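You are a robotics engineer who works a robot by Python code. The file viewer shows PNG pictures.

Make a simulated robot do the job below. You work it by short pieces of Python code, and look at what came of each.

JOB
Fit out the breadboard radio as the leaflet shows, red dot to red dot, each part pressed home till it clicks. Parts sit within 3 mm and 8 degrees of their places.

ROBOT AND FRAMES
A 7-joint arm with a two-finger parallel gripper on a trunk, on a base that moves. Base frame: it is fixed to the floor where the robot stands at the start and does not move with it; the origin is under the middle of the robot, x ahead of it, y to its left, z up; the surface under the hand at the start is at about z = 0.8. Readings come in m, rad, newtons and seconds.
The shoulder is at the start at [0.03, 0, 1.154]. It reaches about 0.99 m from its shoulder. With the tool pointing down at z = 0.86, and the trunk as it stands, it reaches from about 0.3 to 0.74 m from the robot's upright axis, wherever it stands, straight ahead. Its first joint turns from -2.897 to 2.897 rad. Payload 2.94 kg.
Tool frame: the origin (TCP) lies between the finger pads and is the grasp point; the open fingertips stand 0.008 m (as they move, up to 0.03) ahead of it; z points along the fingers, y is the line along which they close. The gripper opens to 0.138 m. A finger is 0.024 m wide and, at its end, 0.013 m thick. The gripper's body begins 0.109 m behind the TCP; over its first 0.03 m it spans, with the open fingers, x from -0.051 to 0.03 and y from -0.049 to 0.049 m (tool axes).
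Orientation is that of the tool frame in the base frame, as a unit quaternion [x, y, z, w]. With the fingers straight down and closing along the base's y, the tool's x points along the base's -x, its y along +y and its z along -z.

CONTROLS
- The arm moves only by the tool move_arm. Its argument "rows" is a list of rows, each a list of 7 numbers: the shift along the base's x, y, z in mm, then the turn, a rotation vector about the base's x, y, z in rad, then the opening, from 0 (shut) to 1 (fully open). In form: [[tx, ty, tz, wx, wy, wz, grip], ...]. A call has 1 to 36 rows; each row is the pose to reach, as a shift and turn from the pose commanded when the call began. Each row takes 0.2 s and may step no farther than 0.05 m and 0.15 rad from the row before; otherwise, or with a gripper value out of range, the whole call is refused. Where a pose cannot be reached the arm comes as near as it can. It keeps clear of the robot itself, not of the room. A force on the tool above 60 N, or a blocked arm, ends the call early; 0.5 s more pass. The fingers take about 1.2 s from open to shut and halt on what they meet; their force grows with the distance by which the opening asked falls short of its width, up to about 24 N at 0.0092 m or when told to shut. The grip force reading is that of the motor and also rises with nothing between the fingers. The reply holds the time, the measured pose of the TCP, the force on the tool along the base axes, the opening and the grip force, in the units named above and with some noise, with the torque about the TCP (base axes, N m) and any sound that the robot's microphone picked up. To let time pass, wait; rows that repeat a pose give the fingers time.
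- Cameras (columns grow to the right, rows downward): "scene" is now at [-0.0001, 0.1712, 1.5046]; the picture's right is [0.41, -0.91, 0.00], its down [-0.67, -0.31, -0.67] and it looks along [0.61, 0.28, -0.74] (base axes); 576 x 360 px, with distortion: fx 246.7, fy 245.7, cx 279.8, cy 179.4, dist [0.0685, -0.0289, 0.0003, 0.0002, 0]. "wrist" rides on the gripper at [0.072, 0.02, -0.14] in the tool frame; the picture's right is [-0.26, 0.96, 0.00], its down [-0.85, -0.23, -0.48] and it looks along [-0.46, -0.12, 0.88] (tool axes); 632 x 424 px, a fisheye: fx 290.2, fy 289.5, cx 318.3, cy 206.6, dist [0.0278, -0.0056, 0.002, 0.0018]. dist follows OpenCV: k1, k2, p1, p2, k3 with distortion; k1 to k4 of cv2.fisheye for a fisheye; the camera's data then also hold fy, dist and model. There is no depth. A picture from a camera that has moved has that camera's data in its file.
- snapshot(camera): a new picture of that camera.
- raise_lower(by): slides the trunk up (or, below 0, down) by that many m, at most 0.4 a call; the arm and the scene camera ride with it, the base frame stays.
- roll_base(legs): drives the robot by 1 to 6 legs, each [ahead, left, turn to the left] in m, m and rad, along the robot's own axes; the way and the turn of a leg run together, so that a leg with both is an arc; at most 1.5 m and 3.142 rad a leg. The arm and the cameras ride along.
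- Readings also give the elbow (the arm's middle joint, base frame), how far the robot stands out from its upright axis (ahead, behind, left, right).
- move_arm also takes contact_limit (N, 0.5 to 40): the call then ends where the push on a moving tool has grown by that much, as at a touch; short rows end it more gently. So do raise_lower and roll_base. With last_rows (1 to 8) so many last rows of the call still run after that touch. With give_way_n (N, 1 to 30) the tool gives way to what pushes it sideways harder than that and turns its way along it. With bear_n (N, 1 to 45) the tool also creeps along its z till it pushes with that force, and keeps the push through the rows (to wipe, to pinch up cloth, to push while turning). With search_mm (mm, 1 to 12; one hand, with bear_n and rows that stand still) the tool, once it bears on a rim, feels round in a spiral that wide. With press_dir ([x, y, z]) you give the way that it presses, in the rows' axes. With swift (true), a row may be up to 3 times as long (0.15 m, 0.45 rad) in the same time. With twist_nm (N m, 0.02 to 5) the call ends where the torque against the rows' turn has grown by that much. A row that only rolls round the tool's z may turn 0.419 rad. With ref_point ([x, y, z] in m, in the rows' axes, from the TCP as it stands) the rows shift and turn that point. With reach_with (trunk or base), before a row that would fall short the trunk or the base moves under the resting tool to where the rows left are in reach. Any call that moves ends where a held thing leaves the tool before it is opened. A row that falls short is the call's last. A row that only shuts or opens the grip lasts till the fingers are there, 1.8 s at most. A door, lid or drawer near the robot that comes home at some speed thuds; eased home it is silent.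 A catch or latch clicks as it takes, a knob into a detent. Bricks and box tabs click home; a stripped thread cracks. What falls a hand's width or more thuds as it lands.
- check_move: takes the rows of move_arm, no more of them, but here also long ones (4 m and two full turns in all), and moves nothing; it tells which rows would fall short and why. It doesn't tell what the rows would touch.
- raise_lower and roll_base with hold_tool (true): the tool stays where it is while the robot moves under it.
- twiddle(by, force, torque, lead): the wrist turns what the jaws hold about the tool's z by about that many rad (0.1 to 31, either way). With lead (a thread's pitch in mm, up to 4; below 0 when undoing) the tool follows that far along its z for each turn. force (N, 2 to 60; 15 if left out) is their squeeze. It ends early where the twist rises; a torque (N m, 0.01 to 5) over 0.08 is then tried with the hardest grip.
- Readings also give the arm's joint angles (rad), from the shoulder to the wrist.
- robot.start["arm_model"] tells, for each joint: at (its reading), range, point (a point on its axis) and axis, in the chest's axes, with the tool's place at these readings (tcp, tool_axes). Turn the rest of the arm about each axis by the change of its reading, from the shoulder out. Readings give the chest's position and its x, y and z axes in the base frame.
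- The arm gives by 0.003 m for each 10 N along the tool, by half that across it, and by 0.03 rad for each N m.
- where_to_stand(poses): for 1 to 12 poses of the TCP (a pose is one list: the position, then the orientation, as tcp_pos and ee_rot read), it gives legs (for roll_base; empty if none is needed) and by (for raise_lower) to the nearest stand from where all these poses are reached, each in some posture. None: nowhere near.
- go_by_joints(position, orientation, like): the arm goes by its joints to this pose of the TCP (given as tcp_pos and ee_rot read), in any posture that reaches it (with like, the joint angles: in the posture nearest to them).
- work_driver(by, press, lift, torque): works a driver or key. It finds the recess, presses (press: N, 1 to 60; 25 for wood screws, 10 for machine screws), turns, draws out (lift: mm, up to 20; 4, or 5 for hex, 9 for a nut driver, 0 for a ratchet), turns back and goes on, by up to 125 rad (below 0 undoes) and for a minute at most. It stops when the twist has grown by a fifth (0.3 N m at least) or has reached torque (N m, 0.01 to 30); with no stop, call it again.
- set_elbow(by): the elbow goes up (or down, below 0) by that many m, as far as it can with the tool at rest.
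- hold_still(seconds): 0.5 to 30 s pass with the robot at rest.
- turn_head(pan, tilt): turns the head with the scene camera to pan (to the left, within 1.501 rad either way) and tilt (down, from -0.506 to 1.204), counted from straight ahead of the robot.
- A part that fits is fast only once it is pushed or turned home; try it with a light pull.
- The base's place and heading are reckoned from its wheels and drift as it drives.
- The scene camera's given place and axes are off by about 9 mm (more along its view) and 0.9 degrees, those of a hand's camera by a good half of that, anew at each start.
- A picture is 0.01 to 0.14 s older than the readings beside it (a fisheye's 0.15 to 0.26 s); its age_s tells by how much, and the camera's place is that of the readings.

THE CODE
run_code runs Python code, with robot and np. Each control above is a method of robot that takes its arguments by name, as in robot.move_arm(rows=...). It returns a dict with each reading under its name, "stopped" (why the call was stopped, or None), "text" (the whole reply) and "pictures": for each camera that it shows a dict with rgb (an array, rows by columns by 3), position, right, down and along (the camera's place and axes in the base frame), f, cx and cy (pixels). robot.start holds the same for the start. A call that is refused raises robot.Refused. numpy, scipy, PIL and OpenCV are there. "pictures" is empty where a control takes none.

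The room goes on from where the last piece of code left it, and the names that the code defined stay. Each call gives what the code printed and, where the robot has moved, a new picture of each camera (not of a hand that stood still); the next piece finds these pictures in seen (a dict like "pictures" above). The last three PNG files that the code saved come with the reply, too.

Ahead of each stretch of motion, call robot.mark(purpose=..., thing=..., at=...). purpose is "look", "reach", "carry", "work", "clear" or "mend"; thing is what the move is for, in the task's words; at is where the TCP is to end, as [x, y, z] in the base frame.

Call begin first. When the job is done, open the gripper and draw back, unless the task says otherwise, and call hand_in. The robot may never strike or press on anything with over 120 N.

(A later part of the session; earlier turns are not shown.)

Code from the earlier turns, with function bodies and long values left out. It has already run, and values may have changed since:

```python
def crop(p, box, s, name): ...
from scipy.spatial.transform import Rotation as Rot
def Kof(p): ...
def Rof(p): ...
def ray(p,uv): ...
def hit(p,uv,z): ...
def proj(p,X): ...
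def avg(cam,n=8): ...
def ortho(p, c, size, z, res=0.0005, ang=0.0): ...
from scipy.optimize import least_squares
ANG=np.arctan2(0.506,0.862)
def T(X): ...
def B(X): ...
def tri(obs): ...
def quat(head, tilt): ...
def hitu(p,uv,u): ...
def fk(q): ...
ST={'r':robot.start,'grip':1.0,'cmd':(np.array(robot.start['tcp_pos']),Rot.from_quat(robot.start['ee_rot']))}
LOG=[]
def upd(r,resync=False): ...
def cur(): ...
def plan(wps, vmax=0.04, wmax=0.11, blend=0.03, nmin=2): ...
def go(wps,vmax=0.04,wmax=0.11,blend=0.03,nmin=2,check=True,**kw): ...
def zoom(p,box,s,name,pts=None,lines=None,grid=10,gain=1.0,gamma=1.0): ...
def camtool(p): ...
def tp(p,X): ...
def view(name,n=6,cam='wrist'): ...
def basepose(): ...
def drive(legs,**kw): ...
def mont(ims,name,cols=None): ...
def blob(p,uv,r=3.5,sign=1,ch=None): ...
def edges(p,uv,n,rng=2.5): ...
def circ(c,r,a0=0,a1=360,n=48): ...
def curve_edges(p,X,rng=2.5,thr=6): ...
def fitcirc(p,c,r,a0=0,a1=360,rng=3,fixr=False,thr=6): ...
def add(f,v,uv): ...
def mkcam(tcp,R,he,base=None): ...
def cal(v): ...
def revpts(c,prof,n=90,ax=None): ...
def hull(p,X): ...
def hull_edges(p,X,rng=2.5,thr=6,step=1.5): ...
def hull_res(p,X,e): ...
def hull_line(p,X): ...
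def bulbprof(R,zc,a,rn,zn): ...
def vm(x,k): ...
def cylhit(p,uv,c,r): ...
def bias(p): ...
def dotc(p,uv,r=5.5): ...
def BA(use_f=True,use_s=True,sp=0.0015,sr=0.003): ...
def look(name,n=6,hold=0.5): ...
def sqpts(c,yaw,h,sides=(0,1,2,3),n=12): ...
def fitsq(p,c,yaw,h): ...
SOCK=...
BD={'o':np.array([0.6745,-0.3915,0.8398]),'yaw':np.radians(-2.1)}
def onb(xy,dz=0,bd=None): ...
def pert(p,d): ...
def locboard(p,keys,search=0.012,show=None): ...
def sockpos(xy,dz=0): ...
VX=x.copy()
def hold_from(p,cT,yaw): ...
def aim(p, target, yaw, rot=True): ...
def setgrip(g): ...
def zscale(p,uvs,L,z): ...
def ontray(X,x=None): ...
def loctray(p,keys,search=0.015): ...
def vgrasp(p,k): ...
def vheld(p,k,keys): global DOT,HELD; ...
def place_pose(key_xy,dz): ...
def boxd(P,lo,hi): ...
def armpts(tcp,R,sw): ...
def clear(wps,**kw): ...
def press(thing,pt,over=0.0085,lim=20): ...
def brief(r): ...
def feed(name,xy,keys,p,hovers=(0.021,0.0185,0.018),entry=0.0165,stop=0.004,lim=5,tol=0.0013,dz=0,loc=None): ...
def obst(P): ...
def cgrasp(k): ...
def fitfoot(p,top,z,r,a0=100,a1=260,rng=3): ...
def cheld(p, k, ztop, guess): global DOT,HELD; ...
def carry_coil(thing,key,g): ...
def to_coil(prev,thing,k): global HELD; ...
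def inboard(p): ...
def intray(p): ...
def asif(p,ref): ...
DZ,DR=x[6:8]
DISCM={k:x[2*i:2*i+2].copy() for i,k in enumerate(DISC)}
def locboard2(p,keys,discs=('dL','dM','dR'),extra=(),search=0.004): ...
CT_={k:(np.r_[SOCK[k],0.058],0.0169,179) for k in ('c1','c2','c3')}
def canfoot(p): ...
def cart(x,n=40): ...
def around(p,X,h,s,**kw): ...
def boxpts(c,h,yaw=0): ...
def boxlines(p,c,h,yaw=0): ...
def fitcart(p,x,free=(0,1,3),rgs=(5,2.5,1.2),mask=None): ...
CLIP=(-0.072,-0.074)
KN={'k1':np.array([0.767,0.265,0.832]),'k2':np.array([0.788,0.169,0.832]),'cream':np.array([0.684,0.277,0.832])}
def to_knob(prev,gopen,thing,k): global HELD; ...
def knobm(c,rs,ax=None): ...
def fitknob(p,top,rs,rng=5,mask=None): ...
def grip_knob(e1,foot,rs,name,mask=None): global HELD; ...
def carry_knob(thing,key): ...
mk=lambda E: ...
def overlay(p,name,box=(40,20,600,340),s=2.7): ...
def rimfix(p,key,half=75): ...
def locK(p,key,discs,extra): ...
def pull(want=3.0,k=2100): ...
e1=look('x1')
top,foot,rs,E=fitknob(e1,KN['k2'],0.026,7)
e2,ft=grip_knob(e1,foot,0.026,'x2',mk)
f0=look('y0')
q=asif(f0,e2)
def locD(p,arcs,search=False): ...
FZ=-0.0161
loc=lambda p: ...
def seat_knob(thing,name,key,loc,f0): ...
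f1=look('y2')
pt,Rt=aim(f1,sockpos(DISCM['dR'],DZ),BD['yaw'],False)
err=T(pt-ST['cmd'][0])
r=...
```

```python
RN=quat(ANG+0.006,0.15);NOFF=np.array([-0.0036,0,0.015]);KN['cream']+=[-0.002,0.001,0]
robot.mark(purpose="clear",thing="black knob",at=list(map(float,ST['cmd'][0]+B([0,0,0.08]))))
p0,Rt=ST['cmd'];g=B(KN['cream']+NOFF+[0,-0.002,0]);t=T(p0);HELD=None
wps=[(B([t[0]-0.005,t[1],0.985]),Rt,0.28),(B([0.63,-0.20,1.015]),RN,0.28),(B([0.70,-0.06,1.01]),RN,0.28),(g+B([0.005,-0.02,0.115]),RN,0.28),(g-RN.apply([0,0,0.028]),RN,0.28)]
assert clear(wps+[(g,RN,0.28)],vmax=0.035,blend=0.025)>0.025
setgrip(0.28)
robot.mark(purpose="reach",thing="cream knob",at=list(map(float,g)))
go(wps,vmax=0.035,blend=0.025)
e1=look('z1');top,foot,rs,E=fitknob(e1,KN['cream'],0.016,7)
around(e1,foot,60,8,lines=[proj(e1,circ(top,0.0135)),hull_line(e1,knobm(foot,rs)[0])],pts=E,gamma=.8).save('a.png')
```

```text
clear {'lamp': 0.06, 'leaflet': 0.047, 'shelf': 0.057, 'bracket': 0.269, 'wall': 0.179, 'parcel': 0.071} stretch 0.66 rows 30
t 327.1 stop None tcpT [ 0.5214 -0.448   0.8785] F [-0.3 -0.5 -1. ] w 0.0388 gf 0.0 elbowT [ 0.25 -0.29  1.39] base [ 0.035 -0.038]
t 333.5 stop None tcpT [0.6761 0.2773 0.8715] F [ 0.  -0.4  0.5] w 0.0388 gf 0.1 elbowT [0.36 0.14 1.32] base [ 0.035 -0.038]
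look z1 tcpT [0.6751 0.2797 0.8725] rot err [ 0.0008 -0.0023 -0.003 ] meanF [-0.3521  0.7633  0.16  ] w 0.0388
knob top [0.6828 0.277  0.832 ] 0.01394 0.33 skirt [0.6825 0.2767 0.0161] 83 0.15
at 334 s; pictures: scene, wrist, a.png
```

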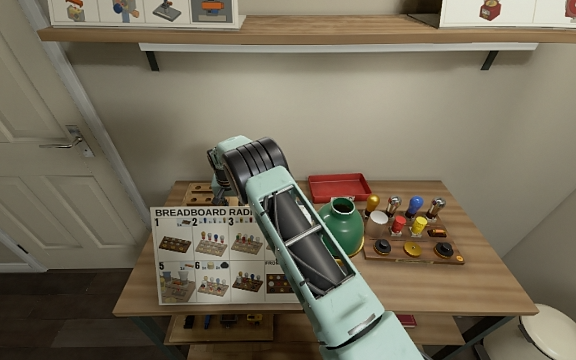

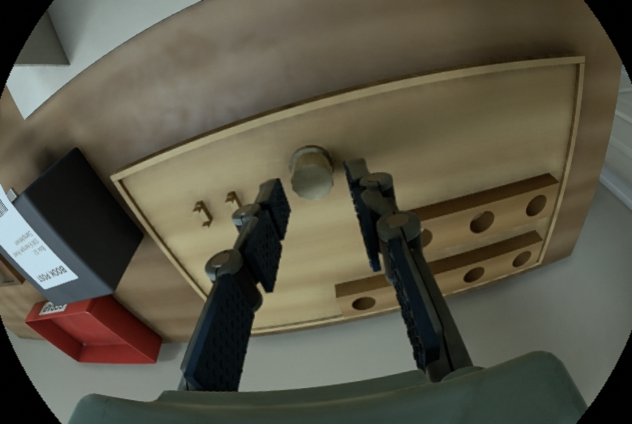

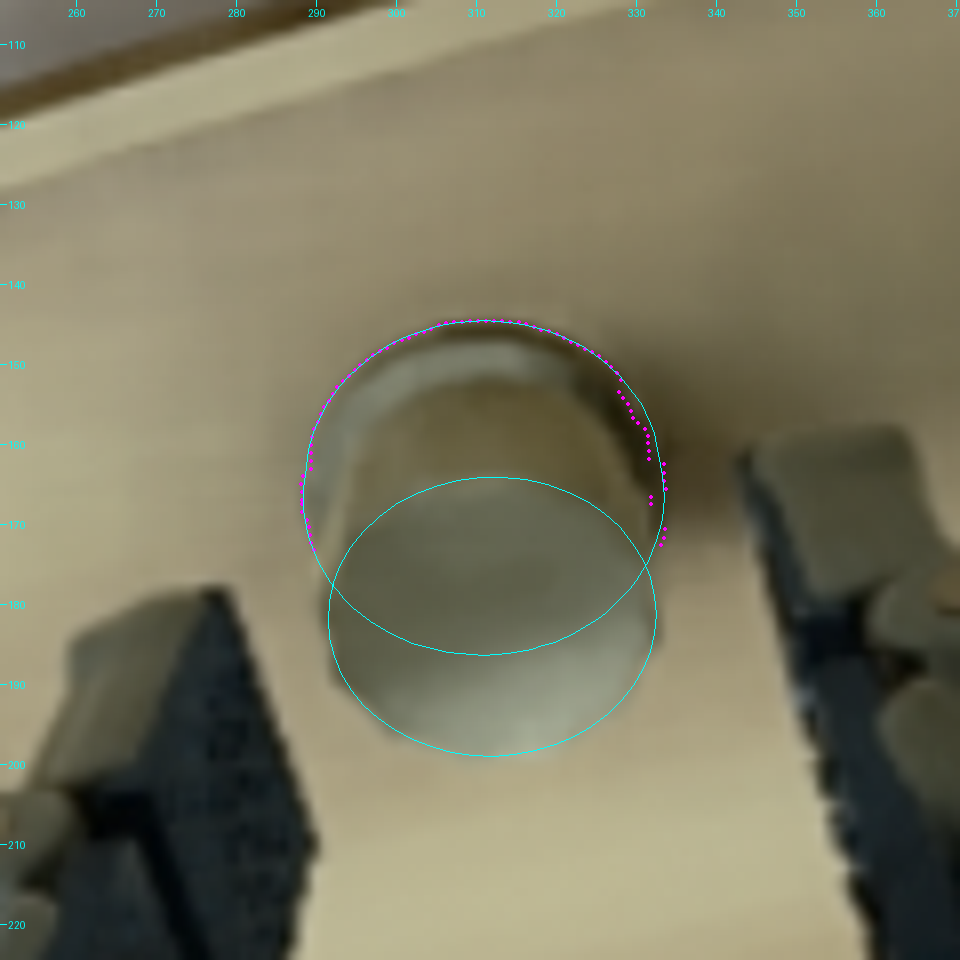

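```python
g=B(foot+[0,0,0.024]+NOFF)+bias(e1)
r=go([(g,RN,0.28)],vmax=0.008,contact_limit=4)
assert not r['stopped']
setgrip(0.10)
e2=look('z2');top,ft,r_,E=fitknob(e2,foot+[0,0,0.0245],0.016,5,mk)
assert 0.024<ST['r']['gripper_width']<0.030
HELD=hold_from(e2,ft,0.006);print(HELD['p'])
pa,Ra=place_pose(DISCM['dM'],DZ+0.045)
robot.mark(purpose="carry",thing="cream knob",at=list(map(float,pa-[0,0,0.045])))
p0=ST['cmd'][0];t=T(pa);g=0.10
wps=[(p0+B([0,0,0.07]),RN,g),(B([0.69,0.23,0.975]),RN,g),(B([0.70,-0.07,1.01]),Ra,g),(B([0.62,-0.20,1.02]),Ra,g),(B([t[0]+0.005,t[1]+0.003,0.995]),Ra,g),(pa,Ra,g)]
assert clear(wps+[(pa-[0,0,0.06],Ra,g)],vmax=0.035,blend=0.025)>0.025
go(wps,vmax=0.035,blend=0.025)
f0=look('z3')
loc=lambda p:locD(p,[('dM',DZ-0.0004,180,90),('dM',FZ,180,70),('dL',FZ,180,65),('dR',FZ,180,65)])
loc(f0);loc(f0)
q=asif(f0,e2);top,ft2,r_,E=fitknob(q,ft+[0,0,0.024],0.016,2,mk)
aim(f0,sockpos(DISCM['dM'],DZ),BD['yaw'],False)
zoom(f0,(250,85,380,235),6.5,'a.png',lines=[proj(q,circ(top,0.0135)),hull_line(q,knobm(ft2,r_)[0]),proj(f0,circ(sockpos(DISCM['dM'],DZ),DR)),proj(f0,circ(sockpos(DISCM['dM'],0.01),0.003))],pts=E)
```

```text
t 335.8 stop None tcpT [0.6791 0.2746 0.8504] F [0.  0.2 0. ] w 0.0388 gf 0.0 elbowT [0.37 0.14 1.3 ] base [ 0.035 -0.038]
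t 336.3 stop None tcpT [0.6792 0.2746 0.8504] F [-0.1 -0.1 -0.1] w 0.0274 gf 24.2 elbowT [0.37 0.14 1.3 ] base [ 0.035 -0.038]
look z2 tcpT [0.6788 0.2756 0.8492] rot err [ 0.0003 -0.002  -0.002 ] meanF [ 0.6384 -0.0385 -0.1   ] w 0.0274
knob top [0.6827 0.2763 0.8325] 0.01344 0.36 skirt [0.6818 0.2758 0.0159] 50 0.14
[0.0032 0.0003 0.0407]
clear {'lamp': 0.057, 'leaflet': 0.048, 'shelf': 0.056, 'bracket': 0.27, 'wall': 0.177, 'parcel': 0.056} stretch 0.657 rows 28
t 342.4 stop None tcpT [ 0.5317 -0.3492  0.9221] F [ 0.5 -0.5 -0.7] w 0.0274 gf 23.5 elbowT [ 0.29 -0.2   1.44] base [ 0.035 -0.038]
look z3 tcpT [ 0.5311 -0.3456  0.9224] rot err [-0.0019  0.0056  0.0001] meanF [-0.0862  0.0506 -0.04  ] w 0.0274
board [ 0.6763 -0.3897  0.8391] -2.1 med mm 0.11
board [ 0.6763 -0.3897  0.8391] -2.1 med mm 0.11
knob top [0.6823 0.2756 0.8325] 0.01384 0.34 skirt [0.6816 0.2758 0.016 ] 50 0.1
  foot now [ 0.5339 -0.3455  0.8816] target [ 0.532  -0.3463  0.8373] turn [ 0.0019 -0.0056  0.0001]
at 343 s; pictures: scene, wrist, a.png
```

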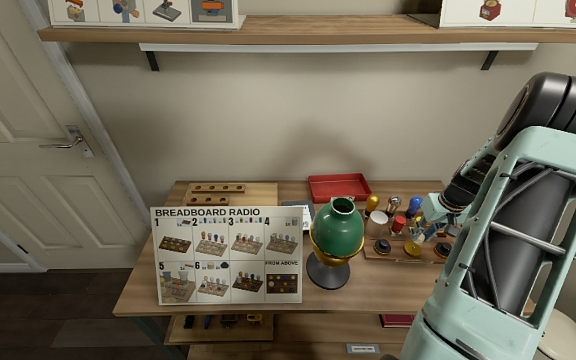

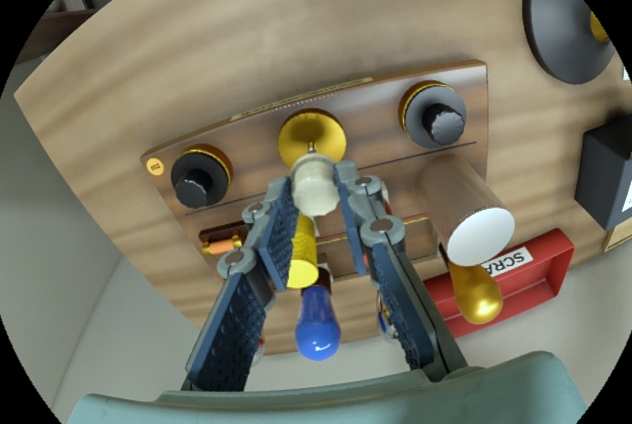

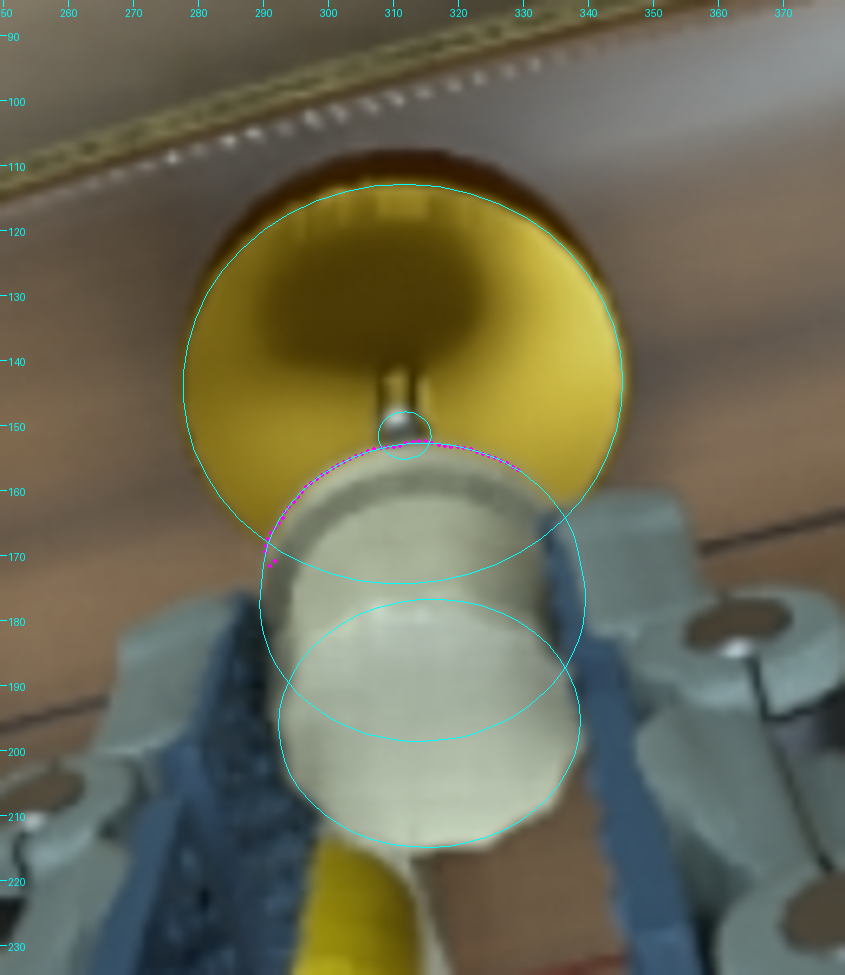

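```python
HELD=hold_from(e2,ft2,0.006)
pt=seat_knob('cream knob','z4','dM',loc,f0)
f2=look('z5',hold=0 if pt is not None else 0.5);loc(f2);pt2,Rt=aim(f2,sockpos(DISCM['dM'],DZ),BD['yaw'],False)
```

```text
foot now [ 0.5337 -0.3456  0.8816] target [ 0.532  -0.3463  0.8373] turn [ 0.0019 -0.0056  0.0001]
t 344.3 stop None tcpT [ 0.5286 -0.3491  0.8967] F [ 0.7 -0.3 -0.3] w 0.0274 gf 24.0 elbowT [ 0.3  -0.21  1.43] base [ 0.035 -0.038]
look z4_0 tcpT [ 0.5299 -0.3468  0.8962] rot err [-0.0017  0.0033  0.0003] meanF [-0.0947 -0.1415 -0.02  ] w 0.0274
board [ 0.6781 -0.39    0.8397] -2.09 med mm 0.11
  foot now [ 0.5327 -0.3468  0.8554] target [ 0.5338 -0.3466  0.8379] turn [ 0.0017 -0.0033  0.0001]
err [ 0.0011  0.0002 -0.0176]
t 346.4 stop None tcpT [ 0.5299 -0.3507  0.8854] F [-0.1  1.1 -1.5] w 0.0274 gf 23.7 elbowT [ 0.3  -0.21  1.42] base [ 0.035 -0.038]
t 348.8 stop None tcpT [ 0.5297 -0.3487  0.8787] F [-2.4  2.7 18. ] w 0.0274 gf 24.4 elbowT [ 0.31 -0.22  1.41] base [ 0.035 -0.038]
   !! ['heard: snap']
t 350.5 stop None tcpT [ 0.5298 -0.3487  0.8788] F [ 0.7 -0.2 -2.5] w 0.0274 gf 24.2 elbowT [ 0.31 -0.21  1.41] base [ 0.035 -0.038]
rose 0.0001
look z5 tcpT [ 0.5309 -0.3468  0.8782] rot err [-0.001   0.0038 -0.0002] meanF [-0.0947 -0.1415 -0.02  ] w 0.0274
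board [ 0.6778 -0.3901  0.8393] -2.11 med mm 0.12
  foot now [ 0.5336 -0.3467  0.8375] target [ 0.5335 -0.3466  0.8375] turn [ 0.001  -0.0038  0.0002]
at 351 s; pictures: scene, wrist
```

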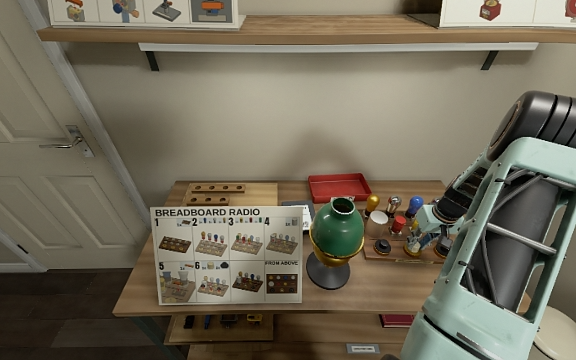

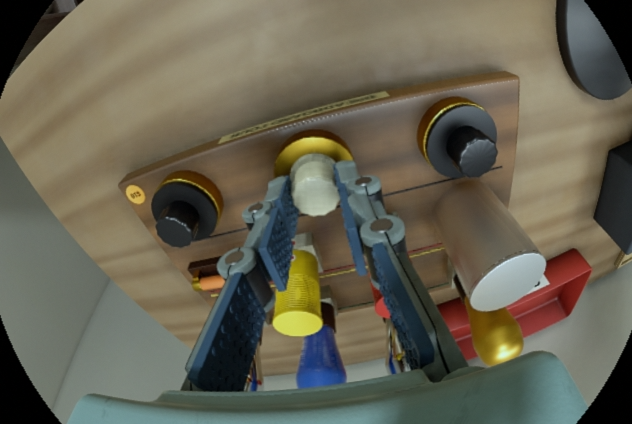

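```python
pe=B([0.53,-0.37,1.07])
robot.mark(purpose="clear",thing="cream knob",at=list(map(float,pe)))
setgrip(0.30);HELD=None;p0,Rt=ST['cmd']
wps=[(p0+B([-0.005,0,0.08]),Rt,0.35),(pe,quat(ANG-0.036,0.0),1.0)]
assert clear(wps,vmax=0.025)>0.03
go(wps,vmax=0.025)
F=look('final',n=10,hold=1.0)
locD(F,[('dM',DZ,0,179),('dL',FZ,180,60),('dR',FZ,180,60)])
L=[]
for k in ('s1','s2','s3','s4'):
    c=sockpos(SOCK[k],0.001);L+=[hull_line(F,revpts(c,bulbprof(VX[4],VX[5],VX[6],VX[7],VX[9])))]
for k,xy,z,r in (('red',SOCK['c2'],0.058,0.017),('yellow',SOCK['c3'],0.058,0.017),('can',SOCK['c1'],0.0665,0.0293),('knobL',DISCM['dL'],DZ+0.024,0.0135),('knobM',DISCM['dM'],DZ+0.024,0.0135),('knobR',DISCM['dR'],DZ+0.024,0.0135)):
    c=sockpos(xy,z);cc,rr,e=fitcirc(F,c,r,rng=2.5);print(k,'off mm',((cc-c)*1000)[:2].round(1));L.append(proj(F,circ(c,r)))
L.append(hull_line(F,cart(np.r_[sockpos(CLIP,0.003),BD['yaw'],0.022,0.0056])))
c=proj(F,B(sockpos((-0.06,0.038),0.02)))[0]
box=(c[0]-170,c[1]-135,c[0]+170,c[1]+125)
zoom(F,box,4.3,'a.png',lines=L,grid=0);zoom(F,box,4.3,'b.png',grid=0)
SF=view('SF',6,'scene');zoom(SF,(130,165,500,320),4,'c.png',grid=0)
print([(l['time_s'],l.get('heard')) for l in LOG if l.get('heard')])
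print('leaflet',T(hit(SF,[(157,304),(300,303)],0.803)),'lamp',T(hit(SF,[(327,270)],0.81)))
```

```text
t 351.3 stop None tcpT [ 0.5301 -0.3491  0.8802] F [ 0.1 -0.2 -1.1] w 0.0415 gf 0.0 elbowT [ 0.31 -0.21  1.41] base [ 0.035 -0.038]
clear {'lamp': 0.152, 'leaflet': 0.314, 'shelf': 0.106, 'bracket': 0.738, 'wall': 0.329, 'parcel': 0.244} stretch 0.585 rows 10
t 353.7 stop None tcpT [ 0.5306 -0.3698  1.0687] F [-0.3  0.2 -0.6] w 0.1382 gf 0.1 elbowT [ 0.27 -0.17  1.47] base [ 0.035 -0.038]
look final tcpT [ 0.5313 -0.367   1.068 ] rot err [ 0.0043  0.0013 -0.0001] meanF [-0.2139 -0.0484 -0.06  ] w 0.1382
board [ 0.6782 -0.3902  0.8389] -2.11 med mm 0.33
red off mm [0.3 0.2]
yellow off mm [0.4 0.2]
can off mm [0.2 0.5]
knobL off mm [0.7 1.1]
knobM off mm [-0.3 -0. ]
knobR off mm [-0.1  0.5]
[(38.9, 'snap'), (66.5, 'snap'), (94.6, 'snap'), (126.2, 'snap'), (150.7, 'snap'), (176.5, 'snap'), (202.0, 'snap'), (231.6, 'snap'), (259.2, 'snap'), (285.5, 'snap'), (287.4, 'pop'), (295.9, 'snap'), (324.8, 'snap'), (348.8, 'snap')]
leaflet [[0.3636 0.4632 0.803 ]
 [0.3636 0.0396 0.803 ]] lamp [[ 0.4644 -0.0549  0.81  ]]
at 355 s; pictures: scene, wrist, a.png, b.png, c.png
```

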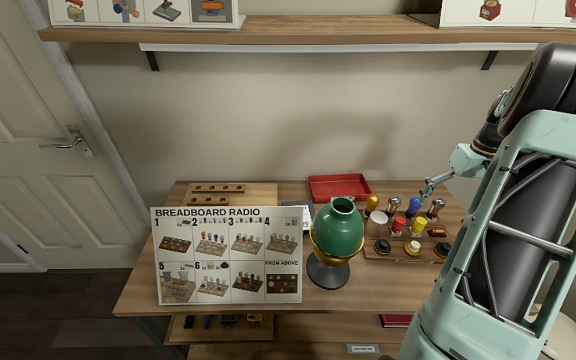

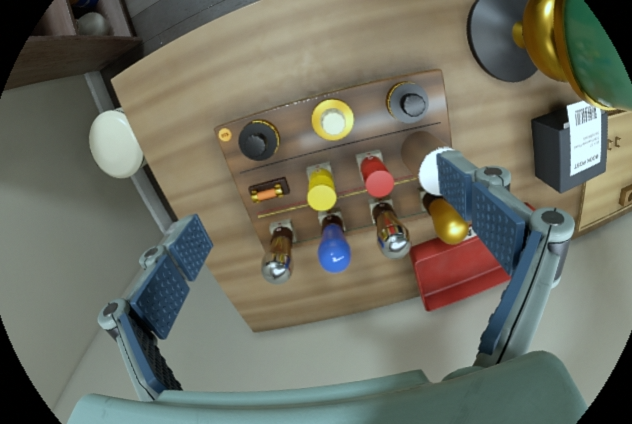

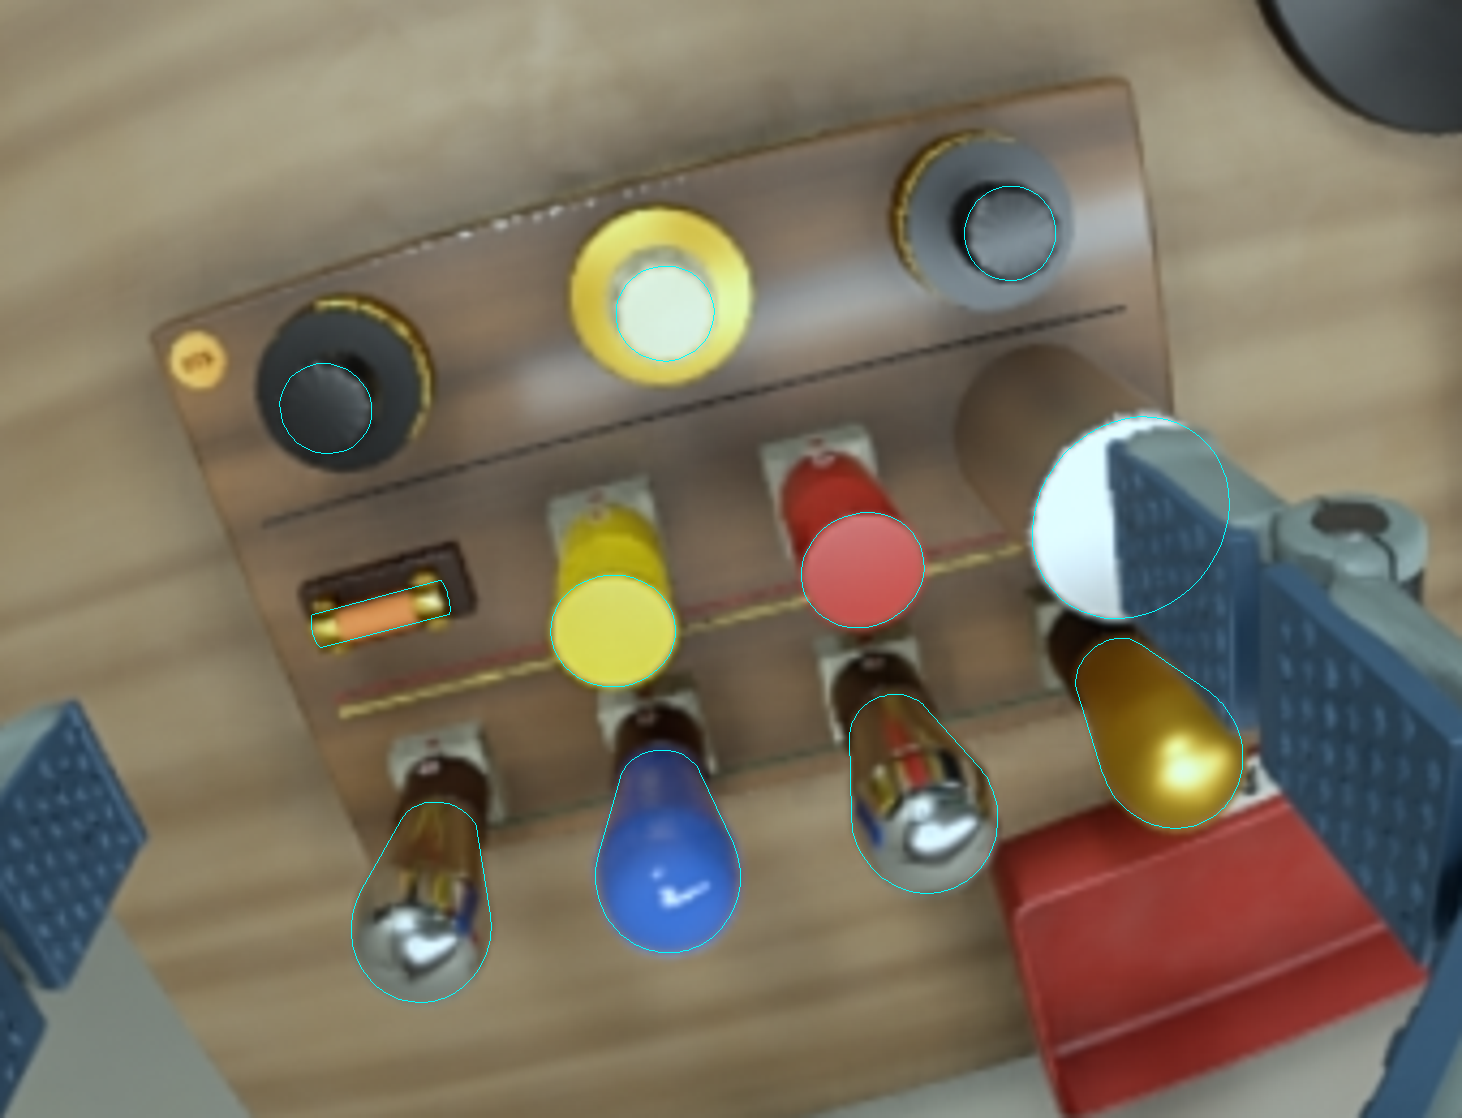

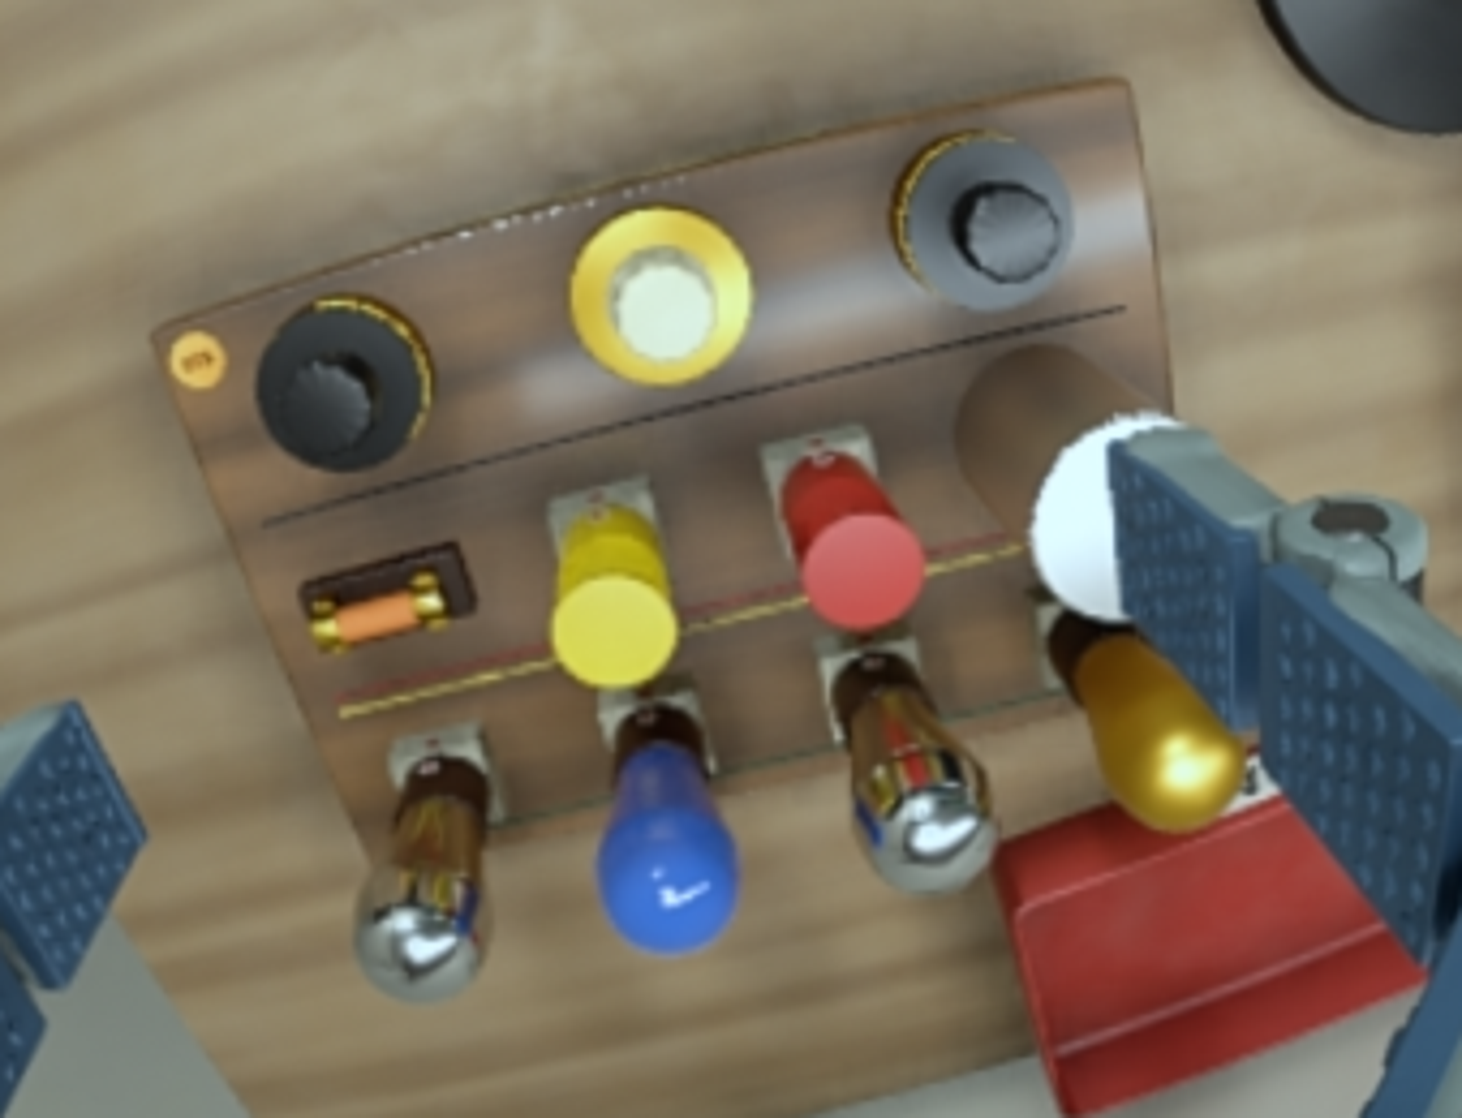

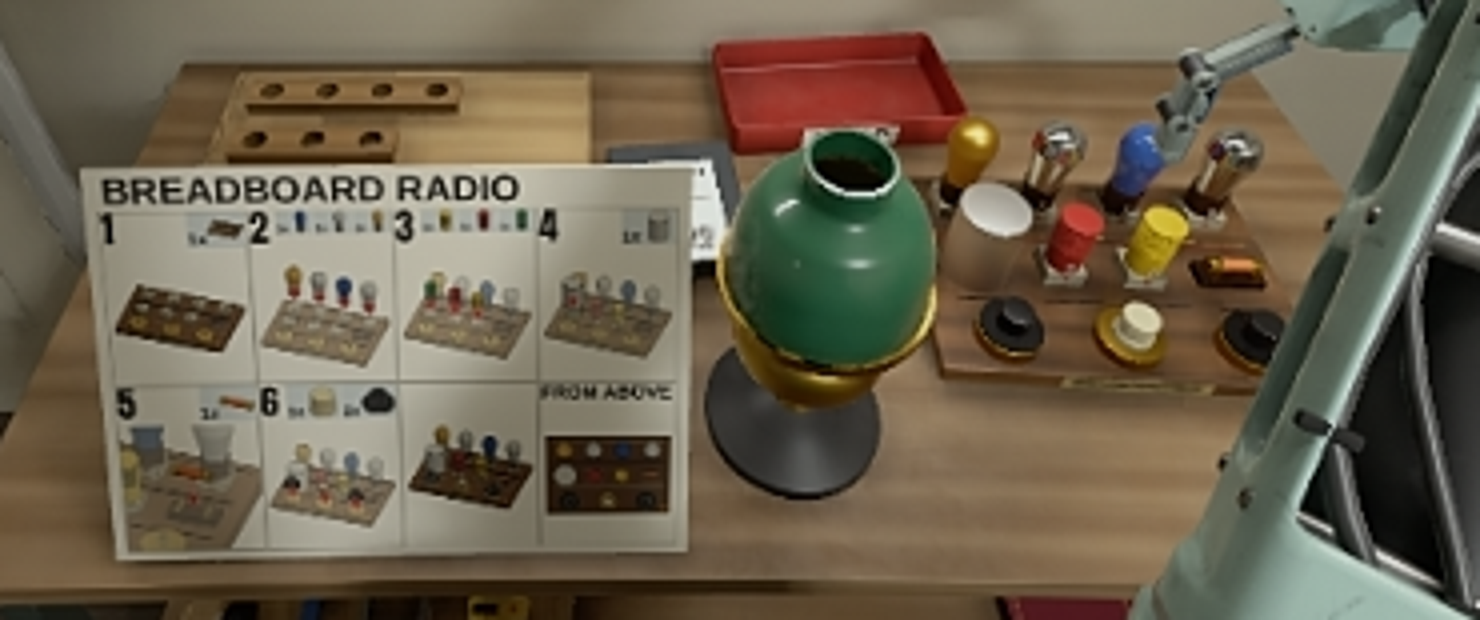

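Request:
hand_in()

```text
Handed in.
```

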